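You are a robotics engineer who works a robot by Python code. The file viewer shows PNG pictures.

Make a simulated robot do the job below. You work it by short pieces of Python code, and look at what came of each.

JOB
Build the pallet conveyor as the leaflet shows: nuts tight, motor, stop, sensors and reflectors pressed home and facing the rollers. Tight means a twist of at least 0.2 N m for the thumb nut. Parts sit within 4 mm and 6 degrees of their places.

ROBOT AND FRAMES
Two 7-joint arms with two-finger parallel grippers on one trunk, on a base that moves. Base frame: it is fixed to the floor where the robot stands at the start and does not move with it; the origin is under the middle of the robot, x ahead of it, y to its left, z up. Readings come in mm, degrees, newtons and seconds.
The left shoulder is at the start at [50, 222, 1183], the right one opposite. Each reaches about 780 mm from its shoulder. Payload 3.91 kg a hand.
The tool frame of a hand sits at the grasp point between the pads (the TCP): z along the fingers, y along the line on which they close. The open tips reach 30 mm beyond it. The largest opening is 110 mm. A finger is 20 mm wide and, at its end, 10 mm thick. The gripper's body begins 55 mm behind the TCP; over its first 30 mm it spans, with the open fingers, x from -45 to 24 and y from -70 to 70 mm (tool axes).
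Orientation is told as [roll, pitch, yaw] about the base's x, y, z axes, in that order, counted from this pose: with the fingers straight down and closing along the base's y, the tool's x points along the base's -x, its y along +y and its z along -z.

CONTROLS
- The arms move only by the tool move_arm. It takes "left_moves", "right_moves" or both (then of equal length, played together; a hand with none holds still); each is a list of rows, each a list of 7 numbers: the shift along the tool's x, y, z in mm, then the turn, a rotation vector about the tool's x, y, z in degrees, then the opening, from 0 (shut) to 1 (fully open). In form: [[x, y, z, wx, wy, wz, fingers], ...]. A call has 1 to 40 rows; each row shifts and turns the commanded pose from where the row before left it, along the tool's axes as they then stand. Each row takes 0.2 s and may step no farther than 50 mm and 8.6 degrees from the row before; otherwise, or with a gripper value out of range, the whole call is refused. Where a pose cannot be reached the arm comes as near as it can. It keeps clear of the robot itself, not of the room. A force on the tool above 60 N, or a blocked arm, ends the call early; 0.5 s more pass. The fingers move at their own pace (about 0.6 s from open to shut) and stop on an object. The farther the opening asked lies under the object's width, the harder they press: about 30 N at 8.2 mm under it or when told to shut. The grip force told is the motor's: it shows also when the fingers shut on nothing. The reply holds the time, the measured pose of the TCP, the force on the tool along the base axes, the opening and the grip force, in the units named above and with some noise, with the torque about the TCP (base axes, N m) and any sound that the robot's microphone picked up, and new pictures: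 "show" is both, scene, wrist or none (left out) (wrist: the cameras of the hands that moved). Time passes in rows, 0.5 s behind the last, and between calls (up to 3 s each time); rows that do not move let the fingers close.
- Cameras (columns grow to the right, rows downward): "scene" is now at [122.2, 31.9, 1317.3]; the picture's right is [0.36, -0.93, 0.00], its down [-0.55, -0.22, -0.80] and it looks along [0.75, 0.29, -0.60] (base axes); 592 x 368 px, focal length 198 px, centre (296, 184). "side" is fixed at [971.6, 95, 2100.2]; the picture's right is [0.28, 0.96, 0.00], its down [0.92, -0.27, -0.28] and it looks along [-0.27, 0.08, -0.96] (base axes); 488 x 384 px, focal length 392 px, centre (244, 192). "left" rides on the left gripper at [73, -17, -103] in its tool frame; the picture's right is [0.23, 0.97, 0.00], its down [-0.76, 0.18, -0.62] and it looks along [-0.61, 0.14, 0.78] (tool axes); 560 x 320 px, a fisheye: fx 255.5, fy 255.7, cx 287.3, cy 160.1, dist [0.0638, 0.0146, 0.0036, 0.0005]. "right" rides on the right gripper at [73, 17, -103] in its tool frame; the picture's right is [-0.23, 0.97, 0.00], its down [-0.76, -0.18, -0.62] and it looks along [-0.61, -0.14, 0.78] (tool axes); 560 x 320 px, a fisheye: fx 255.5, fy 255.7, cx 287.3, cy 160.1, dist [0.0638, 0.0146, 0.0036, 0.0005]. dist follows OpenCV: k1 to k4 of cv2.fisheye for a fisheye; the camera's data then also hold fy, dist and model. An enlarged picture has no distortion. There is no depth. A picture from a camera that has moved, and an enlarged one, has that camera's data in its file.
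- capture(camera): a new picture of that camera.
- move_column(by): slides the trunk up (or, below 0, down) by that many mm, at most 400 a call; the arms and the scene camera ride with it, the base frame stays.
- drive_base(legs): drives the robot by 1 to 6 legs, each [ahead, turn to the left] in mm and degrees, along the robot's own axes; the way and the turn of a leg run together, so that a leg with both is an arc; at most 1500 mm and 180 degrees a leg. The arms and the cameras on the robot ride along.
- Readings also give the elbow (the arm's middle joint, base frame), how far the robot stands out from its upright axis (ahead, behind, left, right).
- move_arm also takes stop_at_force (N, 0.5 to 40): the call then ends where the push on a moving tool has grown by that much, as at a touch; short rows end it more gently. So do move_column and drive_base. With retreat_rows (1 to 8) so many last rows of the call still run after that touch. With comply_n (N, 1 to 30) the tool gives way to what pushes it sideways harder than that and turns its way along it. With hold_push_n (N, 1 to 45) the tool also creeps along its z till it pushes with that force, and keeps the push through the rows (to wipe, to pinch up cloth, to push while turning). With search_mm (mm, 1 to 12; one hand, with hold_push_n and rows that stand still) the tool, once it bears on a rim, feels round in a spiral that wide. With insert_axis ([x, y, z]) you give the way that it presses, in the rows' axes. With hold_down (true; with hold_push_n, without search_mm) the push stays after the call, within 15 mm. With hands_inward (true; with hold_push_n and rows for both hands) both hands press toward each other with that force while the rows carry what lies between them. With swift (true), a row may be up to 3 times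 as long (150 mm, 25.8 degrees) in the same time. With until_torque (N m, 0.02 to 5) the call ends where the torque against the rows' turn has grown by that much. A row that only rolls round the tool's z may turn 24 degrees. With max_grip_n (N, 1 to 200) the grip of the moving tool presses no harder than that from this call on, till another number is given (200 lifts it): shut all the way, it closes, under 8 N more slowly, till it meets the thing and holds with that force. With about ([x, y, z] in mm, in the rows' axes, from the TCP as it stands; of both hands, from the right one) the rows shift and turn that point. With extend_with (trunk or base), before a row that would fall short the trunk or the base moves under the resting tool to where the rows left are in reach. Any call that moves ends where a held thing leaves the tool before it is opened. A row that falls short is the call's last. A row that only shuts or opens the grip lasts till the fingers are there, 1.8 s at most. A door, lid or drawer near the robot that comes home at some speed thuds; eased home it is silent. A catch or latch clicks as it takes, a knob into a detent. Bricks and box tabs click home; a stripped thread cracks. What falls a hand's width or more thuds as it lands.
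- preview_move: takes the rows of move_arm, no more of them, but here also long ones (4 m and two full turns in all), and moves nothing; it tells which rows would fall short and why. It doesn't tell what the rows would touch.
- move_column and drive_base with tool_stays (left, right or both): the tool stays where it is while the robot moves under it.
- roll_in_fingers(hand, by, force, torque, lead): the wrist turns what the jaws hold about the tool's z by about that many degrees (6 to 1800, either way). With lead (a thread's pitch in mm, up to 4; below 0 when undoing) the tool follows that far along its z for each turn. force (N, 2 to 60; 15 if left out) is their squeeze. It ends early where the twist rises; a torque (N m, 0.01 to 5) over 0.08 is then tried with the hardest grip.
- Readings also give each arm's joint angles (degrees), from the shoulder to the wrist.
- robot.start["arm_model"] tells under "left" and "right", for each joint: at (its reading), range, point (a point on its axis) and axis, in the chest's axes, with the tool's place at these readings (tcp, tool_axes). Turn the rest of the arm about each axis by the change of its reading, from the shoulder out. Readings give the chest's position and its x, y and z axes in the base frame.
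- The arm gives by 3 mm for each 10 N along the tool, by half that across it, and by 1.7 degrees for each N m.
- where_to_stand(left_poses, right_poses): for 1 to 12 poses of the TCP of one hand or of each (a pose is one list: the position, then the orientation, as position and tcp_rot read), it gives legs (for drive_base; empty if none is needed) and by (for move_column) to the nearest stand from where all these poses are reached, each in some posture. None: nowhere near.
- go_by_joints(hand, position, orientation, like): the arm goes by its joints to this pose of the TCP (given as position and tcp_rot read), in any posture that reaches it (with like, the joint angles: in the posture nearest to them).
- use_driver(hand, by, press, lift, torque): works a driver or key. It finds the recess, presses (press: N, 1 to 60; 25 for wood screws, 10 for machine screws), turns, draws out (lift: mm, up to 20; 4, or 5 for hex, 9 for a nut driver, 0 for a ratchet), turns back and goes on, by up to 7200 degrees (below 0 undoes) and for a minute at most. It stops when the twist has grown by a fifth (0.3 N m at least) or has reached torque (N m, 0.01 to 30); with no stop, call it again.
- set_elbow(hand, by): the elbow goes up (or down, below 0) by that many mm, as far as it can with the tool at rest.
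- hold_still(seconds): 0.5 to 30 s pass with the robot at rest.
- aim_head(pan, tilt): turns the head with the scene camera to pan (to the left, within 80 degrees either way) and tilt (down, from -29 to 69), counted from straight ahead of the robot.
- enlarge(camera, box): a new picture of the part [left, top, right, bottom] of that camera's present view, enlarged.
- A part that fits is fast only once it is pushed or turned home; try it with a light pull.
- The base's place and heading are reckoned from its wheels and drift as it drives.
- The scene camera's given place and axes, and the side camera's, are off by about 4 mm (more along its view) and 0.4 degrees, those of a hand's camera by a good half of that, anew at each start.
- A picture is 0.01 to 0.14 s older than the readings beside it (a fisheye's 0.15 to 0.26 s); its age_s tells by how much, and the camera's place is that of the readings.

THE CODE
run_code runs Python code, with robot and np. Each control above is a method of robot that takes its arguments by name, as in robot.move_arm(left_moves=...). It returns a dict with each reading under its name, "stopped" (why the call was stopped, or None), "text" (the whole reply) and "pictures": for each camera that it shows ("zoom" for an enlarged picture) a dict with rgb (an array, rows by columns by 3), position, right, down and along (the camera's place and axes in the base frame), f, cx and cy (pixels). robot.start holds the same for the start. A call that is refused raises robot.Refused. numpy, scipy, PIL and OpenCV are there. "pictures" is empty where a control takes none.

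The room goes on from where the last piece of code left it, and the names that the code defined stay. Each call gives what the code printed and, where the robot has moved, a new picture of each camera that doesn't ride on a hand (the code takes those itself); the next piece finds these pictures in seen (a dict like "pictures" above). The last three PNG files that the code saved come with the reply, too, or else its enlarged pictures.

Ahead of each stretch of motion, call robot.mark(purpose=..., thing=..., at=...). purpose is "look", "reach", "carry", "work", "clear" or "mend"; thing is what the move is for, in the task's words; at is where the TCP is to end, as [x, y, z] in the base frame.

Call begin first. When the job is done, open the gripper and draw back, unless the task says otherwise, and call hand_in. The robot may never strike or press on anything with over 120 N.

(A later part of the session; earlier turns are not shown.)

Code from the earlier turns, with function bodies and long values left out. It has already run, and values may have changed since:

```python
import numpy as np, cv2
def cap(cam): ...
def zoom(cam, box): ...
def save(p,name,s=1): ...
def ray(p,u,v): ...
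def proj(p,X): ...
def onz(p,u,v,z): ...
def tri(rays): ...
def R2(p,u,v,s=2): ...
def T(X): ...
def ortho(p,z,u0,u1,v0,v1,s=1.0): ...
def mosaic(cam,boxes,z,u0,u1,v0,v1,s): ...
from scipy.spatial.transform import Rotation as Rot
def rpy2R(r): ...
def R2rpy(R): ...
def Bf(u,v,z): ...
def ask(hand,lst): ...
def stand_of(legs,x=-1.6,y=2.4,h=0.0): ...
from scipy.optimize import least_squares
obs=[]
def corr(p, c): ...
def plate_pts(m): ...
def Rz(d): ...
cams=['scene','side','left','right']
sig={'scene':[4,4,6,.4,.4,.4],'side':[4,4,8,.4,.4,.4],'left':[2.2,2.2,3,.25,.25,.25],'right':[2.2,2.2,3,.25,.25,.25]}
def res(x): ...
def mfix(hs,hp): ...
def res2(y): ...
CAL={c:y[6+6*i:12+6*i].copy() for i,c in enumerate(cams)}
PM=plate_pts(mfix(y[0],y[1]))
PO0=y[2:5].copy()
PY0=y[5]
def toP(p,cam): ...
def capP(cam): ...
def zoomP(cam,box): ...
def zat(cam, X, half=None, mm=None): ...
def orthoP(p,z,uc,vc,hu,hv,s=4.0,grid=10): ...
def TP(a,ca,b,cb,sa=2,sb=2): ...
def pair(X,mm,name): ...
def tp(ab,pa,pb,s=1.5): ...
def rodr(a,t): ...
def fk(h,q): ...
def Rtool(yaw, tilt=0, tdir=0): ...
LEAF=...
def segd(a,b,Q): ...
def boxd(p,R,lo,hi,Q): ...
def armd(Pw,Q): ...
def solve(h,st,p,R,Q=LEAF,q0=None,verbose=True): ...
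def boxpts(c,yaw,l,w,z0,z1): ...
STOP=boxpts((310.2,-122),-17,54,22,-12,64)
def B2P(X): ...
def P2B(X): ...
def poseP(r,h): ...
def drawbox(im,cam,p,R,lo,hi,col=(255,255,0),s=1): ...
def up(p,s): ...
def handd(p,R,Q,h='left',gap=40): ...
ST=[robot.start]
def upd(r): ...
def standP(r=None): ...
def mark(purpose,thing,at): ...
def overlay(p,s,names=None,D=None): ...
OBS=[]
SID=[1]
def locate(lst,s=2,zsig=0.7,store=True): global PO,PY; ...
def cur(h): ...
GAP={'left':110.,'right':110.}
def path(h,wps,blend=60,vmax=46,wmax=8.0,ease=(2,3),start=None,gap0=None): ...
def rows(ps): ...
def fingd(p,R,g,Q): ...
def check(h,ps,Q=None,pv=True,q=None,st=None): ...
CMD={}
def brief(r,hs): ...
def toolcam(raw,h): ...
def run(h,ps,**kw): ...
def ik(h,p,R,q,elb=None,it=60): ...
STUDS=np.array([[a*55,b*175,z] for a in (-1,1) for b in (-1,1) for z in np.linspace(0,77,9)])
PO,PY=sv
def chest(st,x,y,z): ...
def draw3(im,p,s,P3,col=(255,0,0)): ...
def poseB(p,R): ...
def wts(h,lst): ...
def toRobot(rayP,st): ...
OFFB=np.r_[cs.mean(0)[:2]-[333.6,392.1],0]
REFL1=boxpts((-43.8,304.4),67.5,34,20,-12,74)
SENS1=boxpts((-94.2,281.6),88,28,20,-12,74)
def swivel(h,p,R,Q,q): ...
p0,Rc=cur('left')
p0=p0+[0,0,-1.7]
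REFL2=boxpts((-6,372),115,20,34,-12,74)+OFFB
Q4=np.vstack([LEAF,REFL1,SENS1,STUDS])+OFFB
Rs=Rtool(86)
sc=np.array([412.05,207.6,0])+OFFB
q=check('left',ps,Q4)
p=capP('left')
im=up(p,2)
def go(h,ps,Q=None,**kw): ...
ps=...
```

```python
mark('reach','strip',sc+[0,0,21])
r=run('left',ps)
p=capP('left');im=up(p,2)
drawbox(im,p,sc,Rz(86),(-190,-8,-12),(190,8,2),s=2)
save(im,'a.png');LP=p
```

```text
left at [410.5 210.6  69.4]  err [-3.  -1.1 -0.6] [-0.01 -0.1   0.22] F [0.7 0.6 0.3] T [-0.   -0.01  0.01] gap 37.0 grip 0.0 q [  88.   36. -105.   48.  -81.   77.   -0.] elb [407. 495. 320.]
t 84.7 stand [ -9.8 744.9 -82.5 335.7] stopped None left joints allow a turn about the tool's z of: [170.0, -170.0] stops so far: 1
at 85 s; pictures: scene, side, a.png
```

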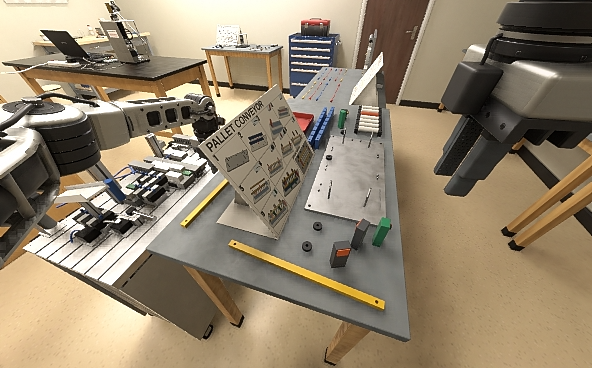

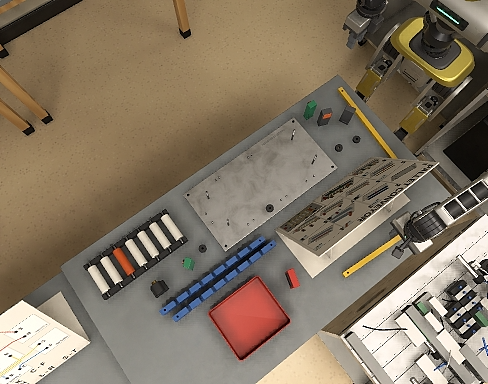

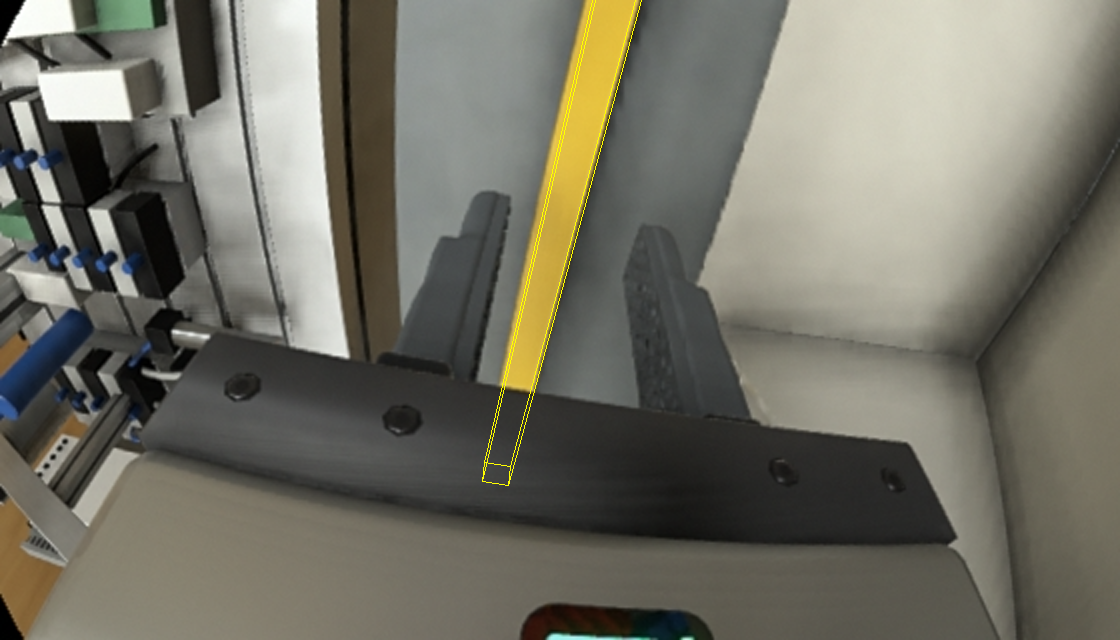

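```python
e=[onz(LP,u/2,v/2,2) for u,v in [(580,0),(636,0),(503,385),(532,388)]];print(e)
mid=[(e[0]+e[1])/2,(e[2]+e[3])/2];d=mid[1]-mid[0];print(np.degrees(np.arctan2(d[1],d[0])),mid[0]+d*(sc[1]-mid[0][1])/d[1])
pg=np.array([(mid[0]+d*(sc[1]-mid[0][1])/d[1])[0],sc[1],22.0])
ps=path('left',[(pg+[0,0,25],Rs,34),(pg,Rs,34)],blend=10,vmax=22,ease=(1,2))
r=go('left',ps+[(pg,Rs,0)],Q4)
save(cap('left'),'a.png',1.5)
```

```text
[array([417.51, 147.62,   2.  ]), array([400.65, 144.58,   2.  ]), array([426.96, 315.33,   2.  ]), array([413.02, 315.1 ,   2.  ])]
86.30968886326193 [413.31 211.72   2.  ]
left 5 rows; ik err 0.0; clr arm 48@3 hand 47@0 fing 69@3 q end [  82.   33. -104.   41.  -80.   73.   -4.] elbow [394. 488. 294.] q7 rng -4.0 -2.0
left at [411.7 209.8  23. ]  err [-1.6 -1.9  1. ] [-0.01 -0.1   0.22] F [ 0.1 -0.4  0.2] T [-0.04  0.05  0.03] gap 15.3 grip 29.8 q [  82.   33. -104.   42.  -80.   72.   -3.] elb [396. 487. 298.]
t 86.2 stand [ -9.9 744.8 -82.5 335.7] stopped None left joints allow a turn about the tool's z of: [170.0, -180.0] stops so far: 1
at 86 s; pictures: scene, side, a.png
```

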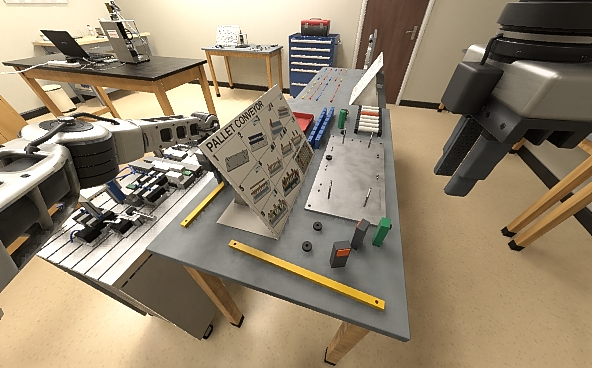

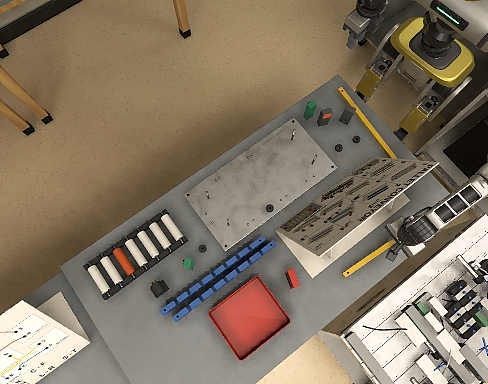

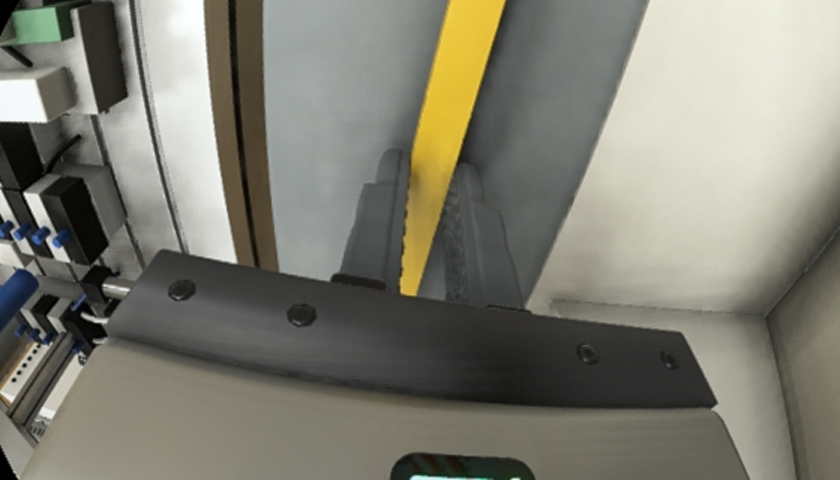

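```python
pg,Rg=cur('left');st=standP()
pt=chest(st,390,225,10);Rt=Rtool(st[2]+152)
ps=path('left',[(pg+[2,5,70],Rg,0),([415,300,335],Rg,0),(pt,Rt,0)],blend=[40,45],vmax=42,ease=(3,3))
def heldclr(ps,Q,lo,hi): return [round(boxd(p,R,lo,hi,Q)) for p,R,g in ps]
print(heldclr(ps,Q4,(-195,-8,20),(195,8,36)))
mark('carry','strip',[55,0,82])
r=go('left',ps,Q4);print(r['stands out'])
```

```text
[52, 53, 59, 69, 82, 97, 112, 94, 87, 87, 68, 50, 53, 56, 64, 70]
left 15 rows; ik err 0.0; clr arm 49@0 hand 46@4 fing 59@11 q end [123.  51. -94. 103. -64. 106.  28.] elbow [456. 584. 446.] q7 rng -3.0 28.0
left at [268.8 389.1 347.6]  err [4.6 1.6 1.9] [ 0.11  0.28 -0.3 ] F [ 0.2  0.2 -0.9] T [ 0.02 -0.01 -0.03] gap 15.3 grip 29.8 q [126.  52. -96. 104. -62. 106.  27.] elb [460. 588. 449.]
t 89.7 stand [ -9.9 744.8 -82.5 333. ] stopped None left joints allow a turn about the tool's z of: [200.0, -150.0] stops so far: 1
[482.0, 293.0, 508.0, 467.0]
at 90 s; pictures: scene, side
```

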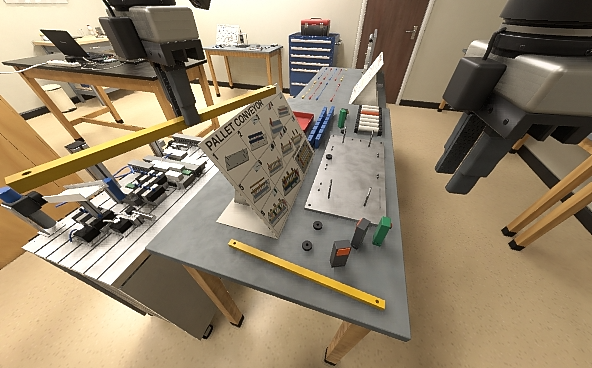

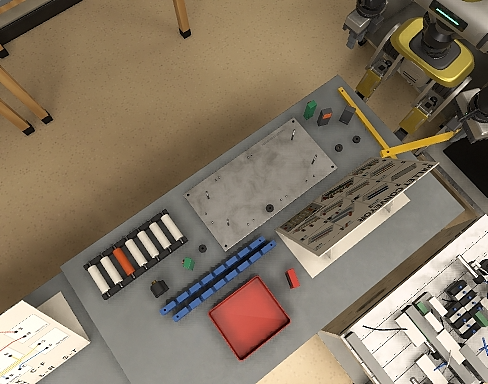

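```python
st=standP()
legs=[[0,43],[-140,39],[-130,0],[-400,90],[-560,0]]
for i in range(1,6):
    x,y,h=stand_of(legs[:i],*st[:3]);e=np.array([x,y])+Rz(h)[:2,:2]@[217,445];print(np.round([x,y,h]),'elbow',e.round(0))
mark('carry','strip',[55,0,82])
r=upd(robot.drive_base(legs=legs));brief(r,['left'])
```

```text
[-10. 745. -39.] elbow [441. 950.]
[-139.  792.   -0.] elbow [  82. 1235.]
[-269.  793.   -0.] elbow [ -48. 1236.]
[-526.  540.   90.] elbow [-969.  761.]
[-530.  -20.   90.] elbow [-974.  201.]
left at [-721.8  306.5  346.8]  err [-986.   -81.1    1.1] [ -0.35  -0.03 178.4 ] F [-0.1  0.1 -1. ] T [ 0.02  0.   -0.01] gap 15.3 grip 30.2 q [126.  52. -96. 104. -63. 106.  27.] elb [-917.  113.  448.]
t 101.8 stand [-454.   -50.3   96.1  333.9] stopped None stops so far: 1 cut short: leg 4
at 102 s; pictures: scene, side
```

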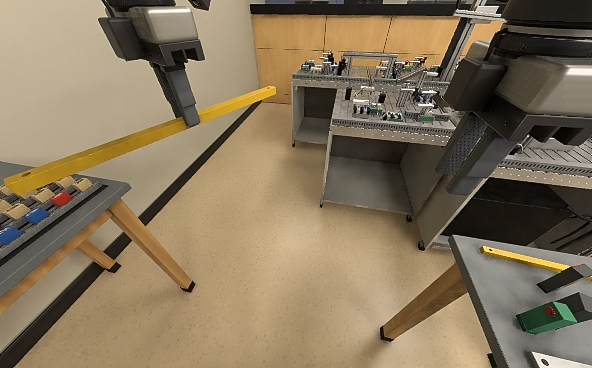

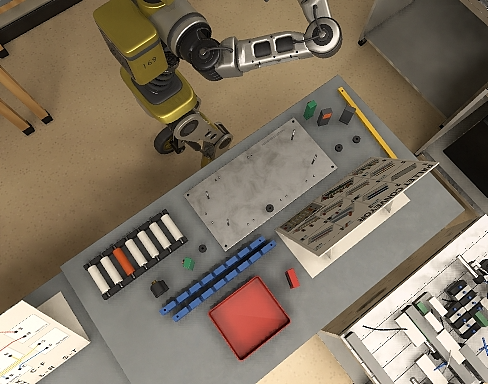

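```python
A_=zoom('scene',[440,220,592,368]);save(A_,'a.png',2)
```

```text
at 102 s; pictures: a.png
```

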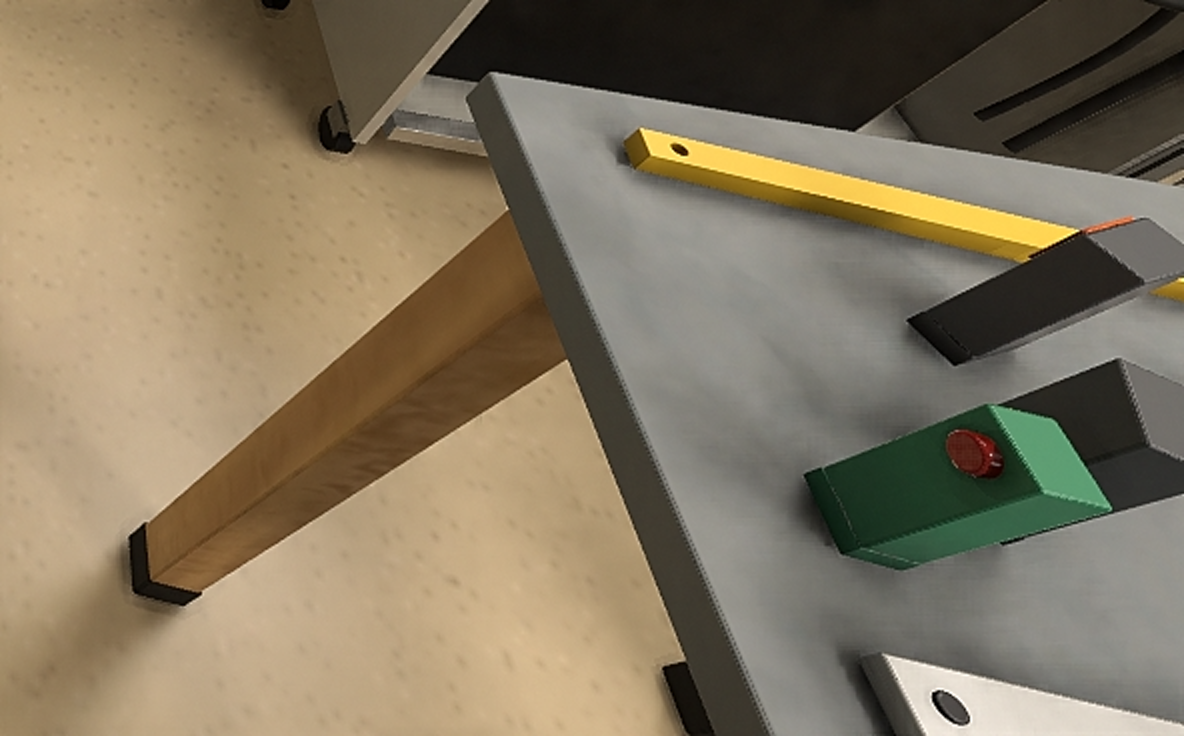

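```python
PM.update(tabNL=np.array([-157.8,476.3,-12]),s1h=np.array([-93.68,437.15,2]),gNL=np.array([-102.8,295.8,73.7]),gFR=np.array([-85.7,267.7,73.7]))
locate([(k,'scene',A_,u,v) for k,u,v in [('tabNL',491,72),('s1h',680,150),('cNL',880,653),('bNL',952,707),('gNL',991,404),('gFR',1112,510)]],store=False)
st=standP();print(st)
d=-385-st[0]
legs=[[0,float(-st[2]+2)],[float(d),0]];print(legs)
mark('reach','rail',[157,-304,42])
r=upd(robot.drive_base(legs=legs));brief(r,[])
r=upd(robot.aim_head(pan=-5,tilt=52))
SID[0]=4
p=capP('scene');save(overlay(p,2),'a.png')
```

```text
plate [587.4  290.07 864.84  25.1 ] change [22.87 26.89  1.09  3.52] rms px 1.06 max 2.07
[-488.32  -37.     92.6   332.76]
[[0, -90.59789041880309], [103.32319849648928, 0]]
t 107.3 stand [-378.3  -36.1    1.1  332.7] stopped None stops so far: 1
at 108 s; pictures: scene, side, a.png
```

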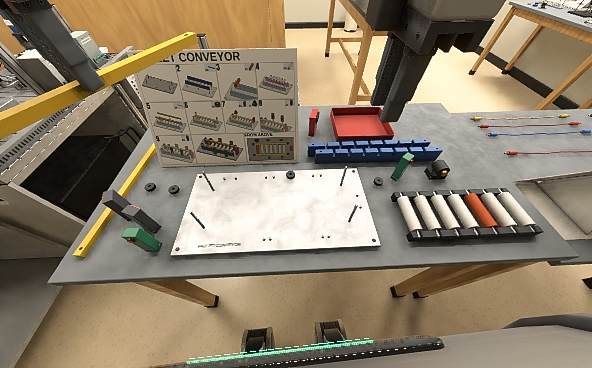

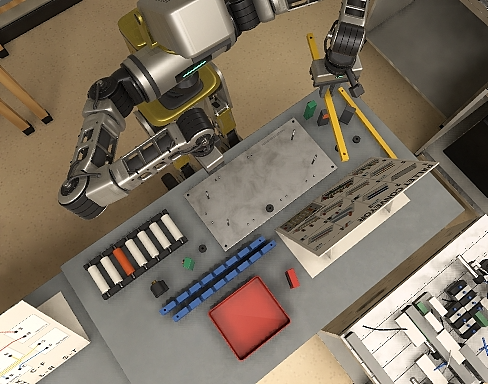

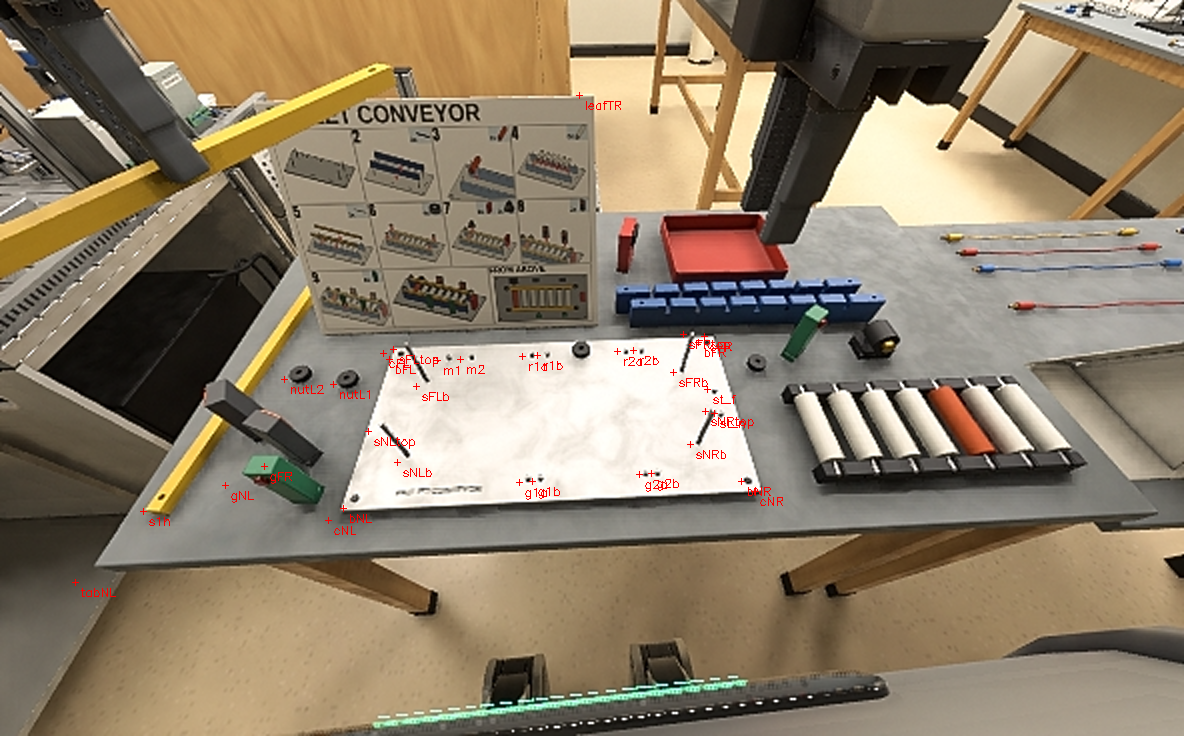

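```python
A_=zoom('scene',[165,160,285,260]);save(A_,'a.png',2)
B_=zoom('scene',[275,160,390,255]);save(B_,'b.png',2)
```

```text
at 108 s; pictures: a.png, b.png
```

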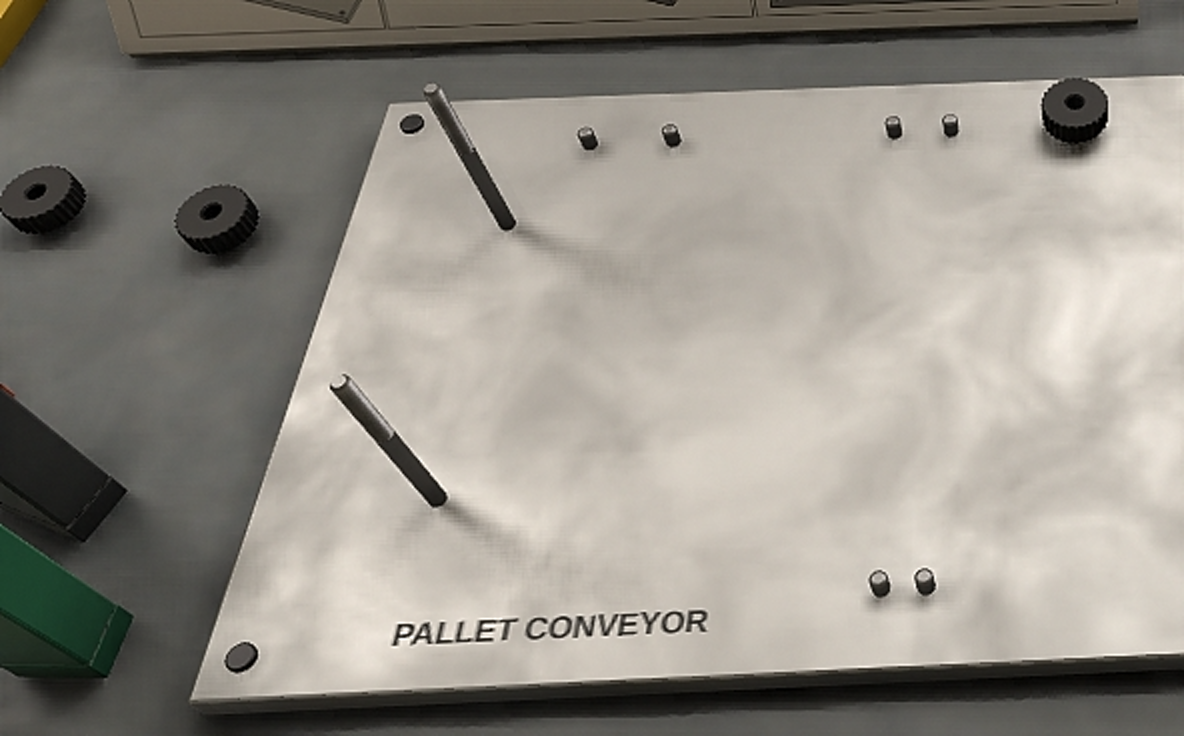

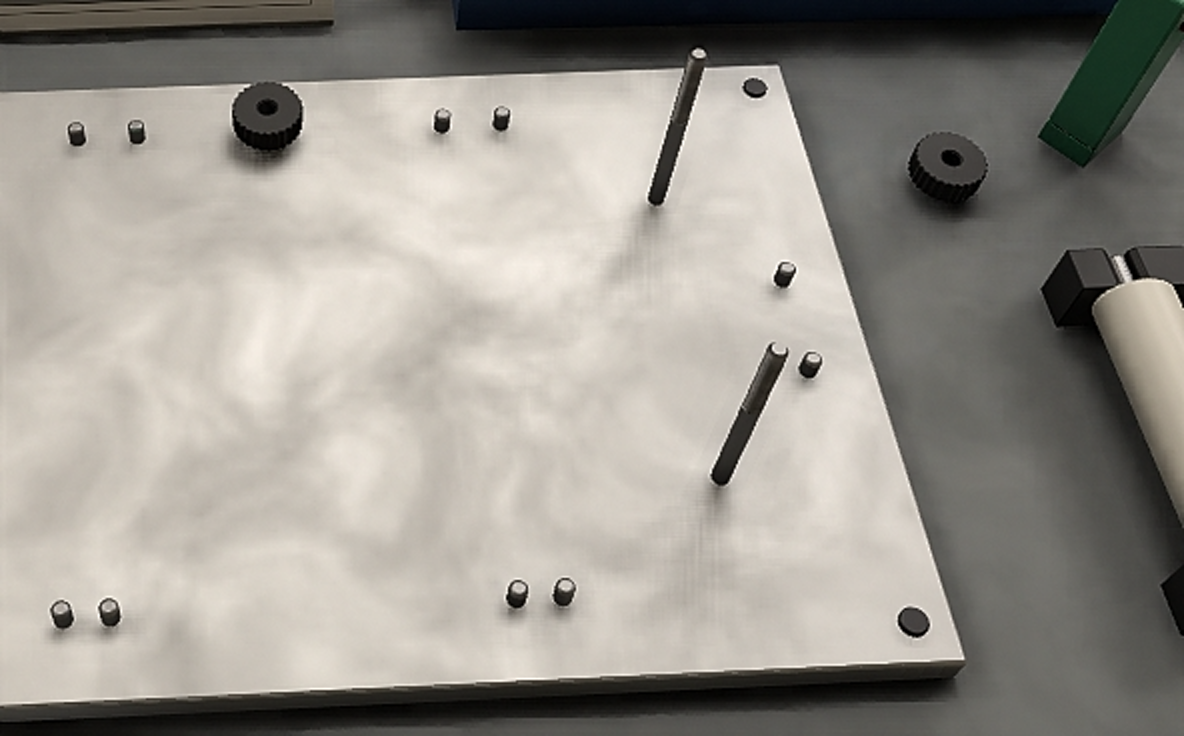

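```python
locate([(k,'scene',A_,u,v) for k,u,v in [('cNL',190,700),('bNL',240,657),('cFL',389,104),('bFL',411,123),('sFLtop',431,90),('sFLb',508,224),('sNLtop',339,382),('sNLb',438,499),('m1',585,132),('m2',670,130),('r1a',893,121),('r1b',950,119),('g1a',878,577),('g1b',925,575),('nutL1',211,211),('nutL2',36,191)]]+
 [(k,'scene',B_,u,v) for k,u,v in [('r1a',76,128),('r1b',136,126),('r2a',443,114),('r2b',502,112),('sFRtop',698,54),('sFRb',655,199),('bFR',755,87),('cFR',778,66),('st_f',787,268),('st_n',814,358),('sNRtop',779,350),('sNRb',719,479),('bNR',914,621),('cNR',965,659),('g2a',519,587),('g2b',566,585),('g1a',61,608),('g1b',109,606)]])
print(standP())
ALL=[(0,k,c,p,u,v) for k,c,p,u,v in obs]+OBS
sids=sorted(set(o[0] for o in ALL));print(sids)
def resA(x):
    C={c:x[6*i:6*i+6] for i,c in enumerate(cams)};z=x[24];S={s:x[25+3*i:28+3*i] for i,s in enumerate(sids)};r=[]
    for s,k,c,p,u,v in ALL:
        r+=list((proj(corr(p,C[c]),np.r_[S[s][:2],z]+Rz(S[s][2])@PM[k])-(u,v))/0.5)
    for c in cams: r+=list(C[c]/sig[c])
    return np.array(r)
x0=np.r_[np.concatenate([CAL[c] for c in cams]),PO0[2],np.concatenate([[PO0[0],PO0[1],PY0] for s in sids])]
o=least_squares(resA,x0);x=o.x;sd=np.sqrt(np.diag(np.linalg.inv(o.jac.T@o.jac)))
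for i,c in enumerate(cams): print(c,x[6*i:6*i+6],sd[6*i:6*i+6])
print(x[24],sd[24],x[25:].reshape(-1,3))
e=o.fun[:2*len(ALL)].reshape(-1,2)*.5
for s in sids: print(s,np.sqrt((e[[a[0]==s for a in ALL]]**2).mean()))
```

```text
plate [597.29 282.73 863.15  23.88] change [ 9.89 -7.35 -1.69 -1.23] rms px 0.39 max 1.46
[-383.28  -33.34    2.32  333.15]
[0, 1, 3, 4]
scene [-0.48  2.95  4.61 -0.39  0.14  0.19] [1.53 1.42 1.39 0.03 0.08 0.08]
side [ 1.89 -1.67 -4.81  0.26 -0.2  -0.42] [2.83 2.78 1.91 0.12 0.12 0.12]
left [-0.1   0.18 -0.98  0.03  0.11  0.16] [1.49 1.17 1.68 0.06 0.1  0.1 ]
right [-2.23 -1.73 -1.68 -0.16 -0.   -0.06] [1.33 1.42 1.89 0.09 0.11 0.12]
863.8052361143498 1.8057356834949523 [[595.6  261.92  20.93]
 [578.94 265.39  22.93]
 [563.96 264.35  21.62]
 [595.67 282.32  23.91]]
0 0.2812178704960967
1 0.4495146166285035
3 0.6283458127017256
4 0.3884945319530074
at 108 s; pictures: none, as the robot has not moved
```

```python
def pnp_scene(lst):
    f=lambda c: np.r_[np.concatenate([(proj(corr(p,c),PO+Rz(PY)@PM[k])-(u,v))/0.5 for k,p,u,v in lst]),(c-CAL['scene'])/[3,3,3,.3,.3,.3]]
    o=least_squares(f,CAL['scene']);print('pnp',o.x,'rms',np.sqrt((o.fun[:-6]**2).mean())*.5);return o.x
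CAL['scene']=pnp_scene([(k,p,u,v) for s,k,c,p,u,v in OBS if s==4])
def go2(psl,psr,**kw):
    n=max(len(psl),len(psr));psl=psl+[psl[-1]]*(n-len(psl));psr=psr+[psr[-1]]*(n-len(psr))
    a=dict(left_moves=rows(psl),right_moves=rows(psr));pv=robot.preview_move(**a)['text']
    if 'every row' not in pv: print('NOT RUN:',pv);raise SystemExit
    r=upd(robot.move_arm(**a,**kw))
    for h,ps in (('left',psl),('right',psr)): CMD[h]=ps[-1];GAP[h]=ps[-1][2]
    brief(r,['left','right']);return r
R1c=np.array([157.3,-304.2,0]);Rr1=Rtool(89.26)
SENS2=boxpts((87.2,-346.1),-52,28,20,-12,74)
Q5=np.vstack([LEAF,STOP,SENS2,STUDS])
psr=path('right',[(R1c+[-10,0,130],Rr1,24),(R1c+[0,0,82],Rr1,24)],blend=40)
psl=path('left',[([-20,410,320],Rtool(135),0)],vmax=30)
check('right',psr,Q5,pv=False);check('left',psl,Q5,pv=False)
mark('reach','rail',R1c+[0,0,39])
r=go2(psl,psr)
p=capP('right');im=up(p,2)
drawbox(im,p,R1c,Rz(89.26),(-190,-8,33),(190,8,33),s=2);drawbox(im,p,np.array([191.9,-284.3,0]),Rz(90.23),(-190,-8,33),(190,8,33),s=2)
save(im,'a.png');RP=p
```

```text
pnp [-0.44  2.51  6.06 -0.34  0.16  0.22] rms 0.3836892690972859
right 11 rows; ik err 0.0; clr arm 157@10 hand 64@10 fing 42@8 q end [ 83.  45. -91.  75.  87. -83. -57.] elbow [ -94. -441.  307.] q7 rng -57.0 -11.0
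left 10 rows; ik err 0.0; clr arm 324@0 hand 277@8 fing 245@0 q end [124.  75. -97.  94. -79. 115. -26.] elbow [-272.  476.  385.] q7 rng -26.0 26.0
left at [-22.8 410.7 319.1]  err [-2.8  0.7 -0.9] [-0.14  0.28  0.12] F [ 0.1  0.2 -0.6] T [-0.01  0.    0.01] gap 15.3 grip 29.7 q [120.  74. -94.  94. -80. 114. -26.] elb [-274.  473.  388.]
right at [ 157.3 -303.9   81.6]  err [-0.   0.3 -0.4] [ 0.2   0.1  -0.24] F [-0.3  0.7 -0.1] T [-0.03  0.01  0.  ] gap 24.8 grip 0.0 q [ 84.  44. -93.  73.  88. -82. -58.] elb [ -96. -434.  316.]
t 111.2 stand [-383.3  -33.3    2.3  341.4] stopped None left joints allow a turn about the tool's z of: [140.0, -200.0] right joints allow a turn about the tool's z of: [230.0, -110.0] stops so far: 1
at 111 s; pictures: scene, side, a.png
```

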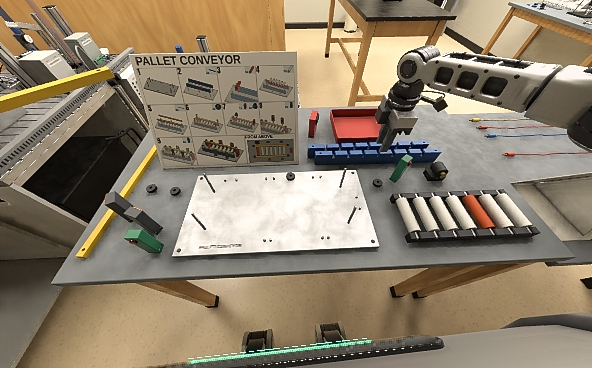

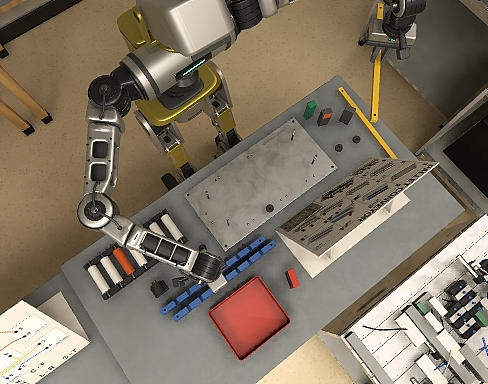

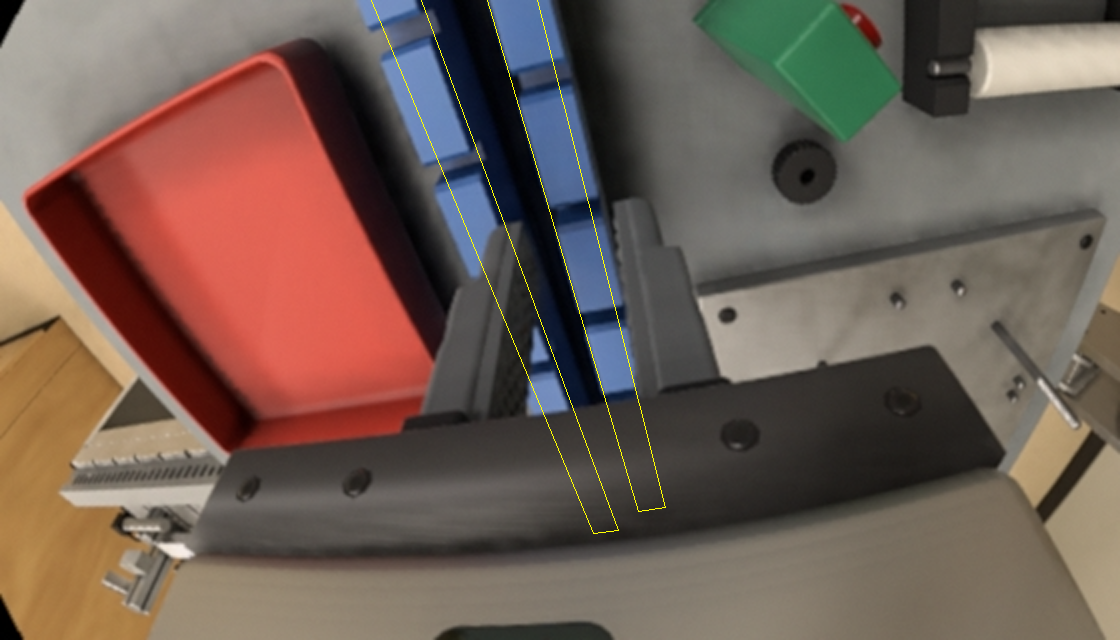

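```python
def drawbox(im,cam,p,R,lo,hi,col=(255,255,0),s=1):
    c=np.array([[x,y,z] for x in (lo[0],hi[0]) for y in (lo[1],hi[1]) for z in (lo[2],hi[2])],float)
    for i in range(8):
        for j in (1,2,4):
            if not i&j:
                q=proj(cam,p+np.linspace(c[i],c[i|j],12)@R.T)*s
                cv2.polylines(im,[np.round((q-.5)*8).astype(np.int32)],False,col,1,cv2.LINE_AA,3)
def fingers(im,cam,h,s,gap=None):
    p,R=cur(h);g=(gap or ST[0][h+'_finger_gap'])/2
    drawbox(im,cam,p,R,(-10,g,0),(10,g+10,30),(255,0,0),s);drawbox(im,cam,p,R,(-10,-g-10,0),(10,-g,30),(255,0,0),s)
z=zat('right',[165,-320,33],mm=60);im=up(z,1.5)
drawbox(im,z,R1c,Rz(89.26),(3.5,-8,33),(41.5,8,33),s=1.5);drawbox(im,z,R1c,Rz(89.26),(-41.5,-8,33),(-3.5,8,33),s=1.5);fingers(im,z,'right',1.5)
save(im,'a.png')
s_=zat('scene',[157,-304,55],mm=50);im=up(s_,1.6);fingers(im,s_,'right',1.6);drawbox(im,s_,R1c,Rz(89.26),(-41.5,-8,33),(-3.5,8,33),s=1.6);save(im,'b.png')
```

```text
at 111 s; pictures: a.png, b.png
```

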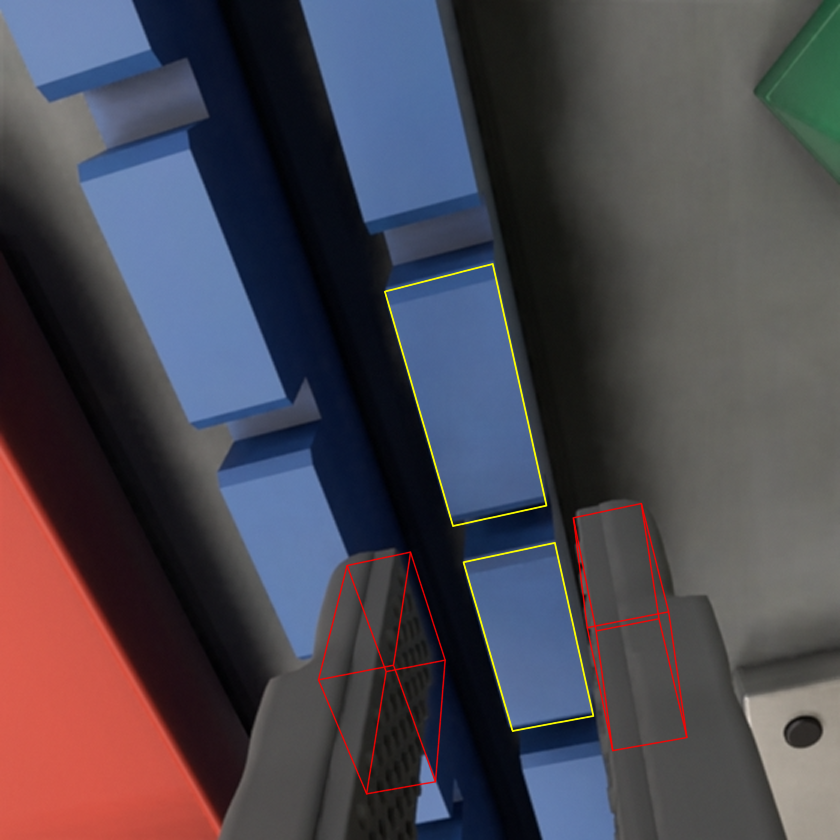

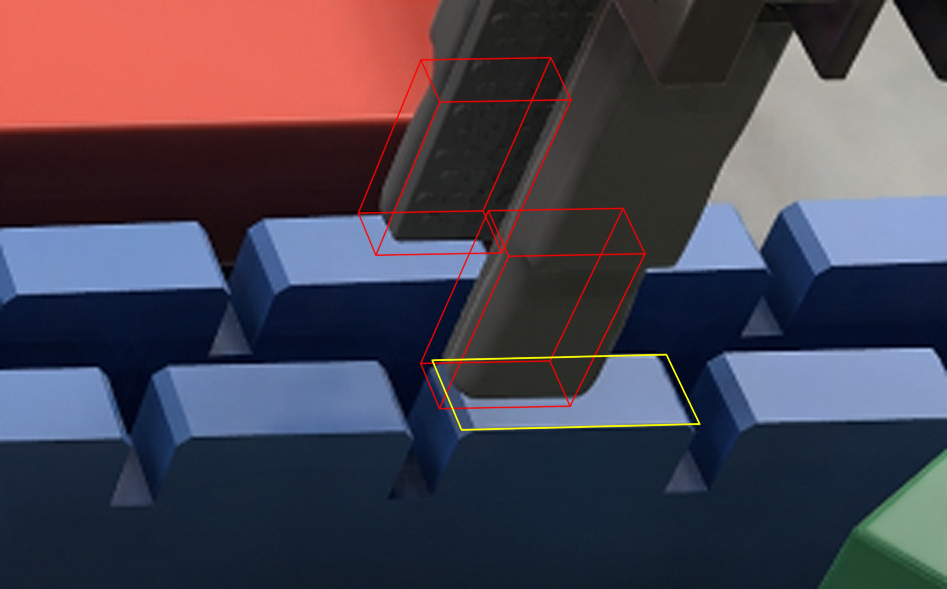

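```python
pg=R1c+[-1.0,1.5,39]
ps=path('right',[(pg+[0,0,28],Rr1,24),(pg,Rr1,24)],blend=8,vmax=20,ease=(1,2))
r=go('right',ps+[(pg,Rr1,0)])
s_=zat('scene',[157,-304,35],mm=50);im=up(s_,1.6);fingers(im,s_,'right',1.6);save(im,'b.png')
z=zat('right',[160,-320,33],mm=45);im=up(z,1.5);fingers(im,z,'right',1.5);save(im,'a.png')
```

```text
right at [ 156.9 -303.3   40.6]  err [ 0.6 -0.6  1.6] [-0.3   0.1   0.36] F [0.6 0.2 0.1] T [ 0.   -0.04 -0.04] gap 15.9 grip 30.0 q [ 79.  42. -93.  70.  86. -77. -58.] elb [ -95. -431.  299.]
t 112.9 stand [-383.3  -33.3    2.3  341.4] stopped None right joints allow a turn about the tool's z of: [230.0, -110.0] stops so far: 1
at 113 s; pictures: scene, side, b.png, a.png
```

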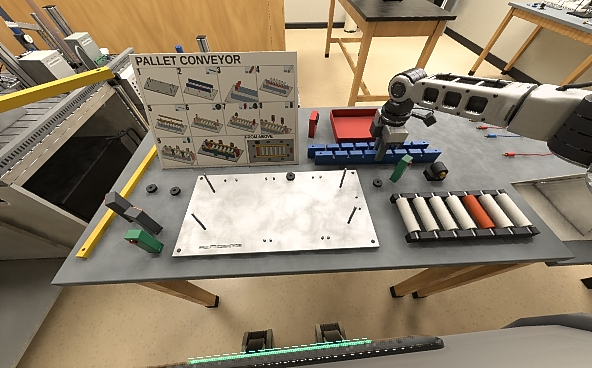

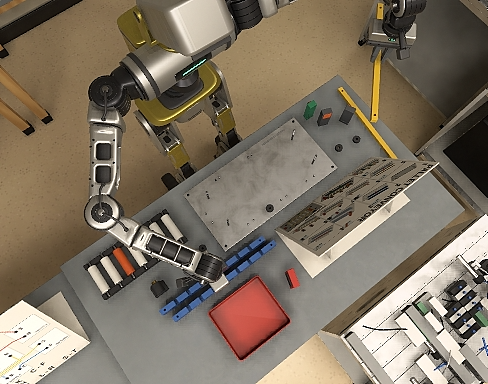

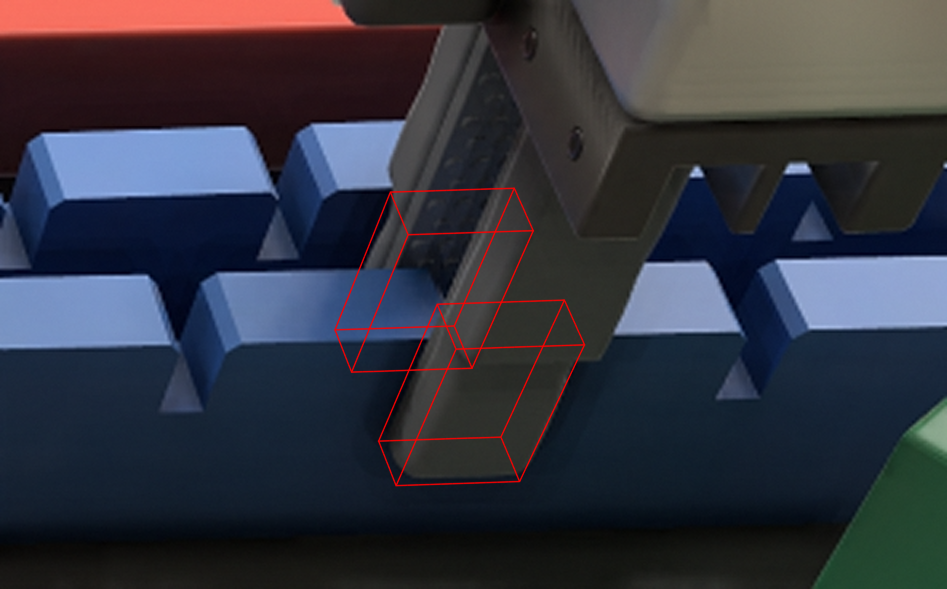

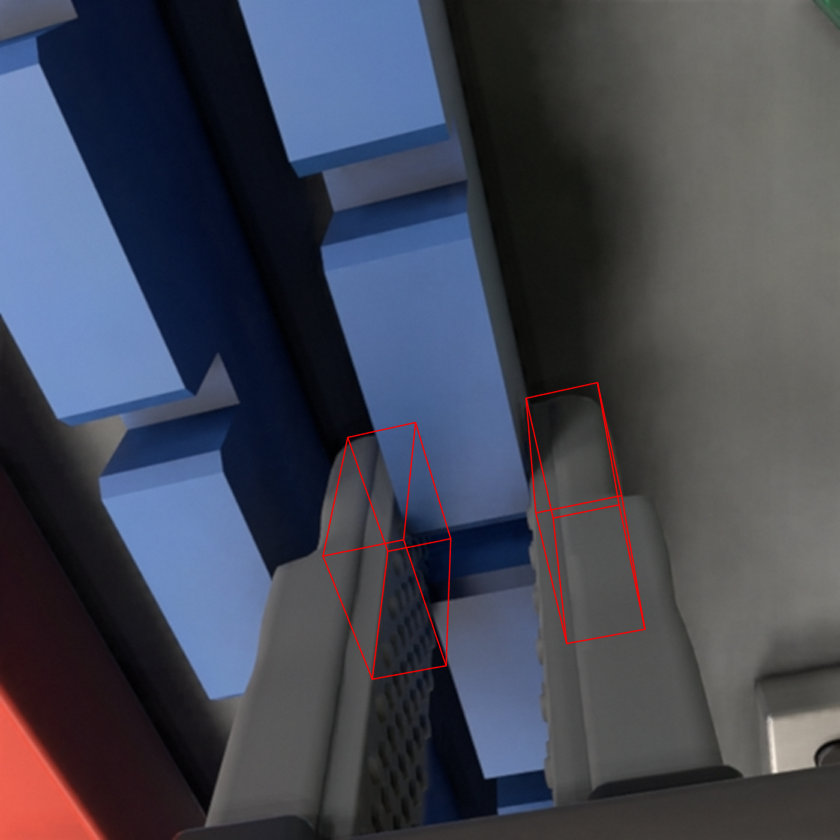

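```python
TR={}
def trk(h): return TR[h] if h in TR else cur(h)
def fuse(h,pred,ap=0.45,ar=0.3):
    p,R=cur(h);rv=Rot.from_matrix(R@pred[1].T).as_rotvec()
    if np.degrees(np.linalg.norm(rv))>1.2: ar=1
    if np.linalg.norm(p-pred[0])>5: ap=1
    TR[h]=(pred[0]+ap*(p-pred[0]),Rot.from_rotvec(rv*ar).as_matrix()@pred[1])
_path=path
def path(h,wps,**kw):
    if kw.get('start') is None: kw['start']=trk(h)
    return _path(h,wps,**kw)
def brief(r,hs):
    for h in hs:
        p,R=poseP(r,h);s=''
        if h in CMD: s=' err %s %s'%((p-CMD[h][0]).round(1),np.degrees(Rot.from_matrix(R@CMD[h][1].T).as_rotvec()).round(2))
        print(h,'at',p.round(1),s,'F',(Rz(PY).T@r[h+'_ft_force']).round(1),'T',(Rz(PY).T@r[h+'_torque']).round(2),'gap',r[h+'_finger_gap'],'grip',r[h+'_finger_force'],'q',np.round(r[h+'_joint angles']))
    known=('time','left_','right_','trunk','robot x','stands out','chest','head pan','stops so far: 1','left joints allow','right joints allow')
    print('t',r['time'],'trunk',standP(r)[3].round(0),*[l for l in r['text'].split('\n') if not l.startswith(known)])
def run(h,ps,contact=False,**kw):
    r=upd(robot.move_arm(**{h+'_moves':rows(ps)},**kw));CMD[h]=ps[-1];GAP[h]=ps[-1][2]
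    if r['stopped'] or 'hold_push_n' in kw or 'comply_n' in kw or 'out of reach' in r['text']: fuse(h,ps[-1],1,0.3)
    elif contact: TR[h]=ps[-1][:2]
    else: fuse(h,ps[-1])
    brief(r,[h]);return r
def go2(psl,psr,**kw):
    n=max(len(psl),len(psr));psl=psl+[psl[-1]]*(n-len(psl));psr=psr+[psr[-1]]*(n-len(psr))
    a=dict(left_moves=rows(psl),right_moves=rows(psr));pv=robot.preview_move(**a)['text']
    if 'every row' not in pv: print('NOT RUN:',pv);raise SystemExit
    r=upd(robot.move_arm(**a,**kw))
    for h,ps in (('left',psl),('right',psr)): CMD[h]=ps[-1];GAP[h]=ps[-1][2];fuse(h,ps[-1])
    brief(r,['left','right']);return r
fuse('right',CMD['right'],0.5,0.5);fuse('left',CMD['left'],0.5,0.5)
pg,Rg=trk('right');off1=pg-(R1c+[0,0,-12]);print(off1)
Rp=Rz(0.74)@Rg;hov=np.array([55,0,85])+off1
ps=path('right',[(pg+[0,0,112],Rg,0),(hov+[12,-30,14],Rp,0),(hov,Rp,0)],blend=[22,25],vmax=38,ease=(3,3))
print(heldclr(ps,Q5,(-190,-8,7),(190,8,53)))
mark('carry','rail',np.array([55,0,0])+off1)
r=go('right',ps,Q5)
def ends(u,w,names=('a.png','b.png'),mm=42):
    out=[]
    for v,nm in zip((175,-175),names): out.append(pair([u,v,w],mm,nm))
    return out
E=ends(55,105)
```

```text
[-0.71  1.21 51.78]
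[44, 44, 44, 44, 44, 45, 36, 29, 25, 25, 35, 29, 23, 17, 10, 6]
right 15 rows; ik err 0.0; clr arm 128@0 hand 31@0 fing 56@1 q end [ 89.  10. -91.  86.  89. -89. -13.] elbow [ -27. -275.  334.] q7 rng -57.0 -13.0
right at [ 52.6  -0.2 135.9]  err [-1.7 -1.5 -0.9] [ 0.15 -0.25 -0.06] F [ 0.7  0.4 -7.5] T [ 0.01 -0.01 -0.01] gap 16.0 grip 29.9 q [ 88.  11. -91.  85.  88. -89. -13.]
t 116.5 trunk 342.0
at 116 s; pictures: scene, side, a.png, b.png
```

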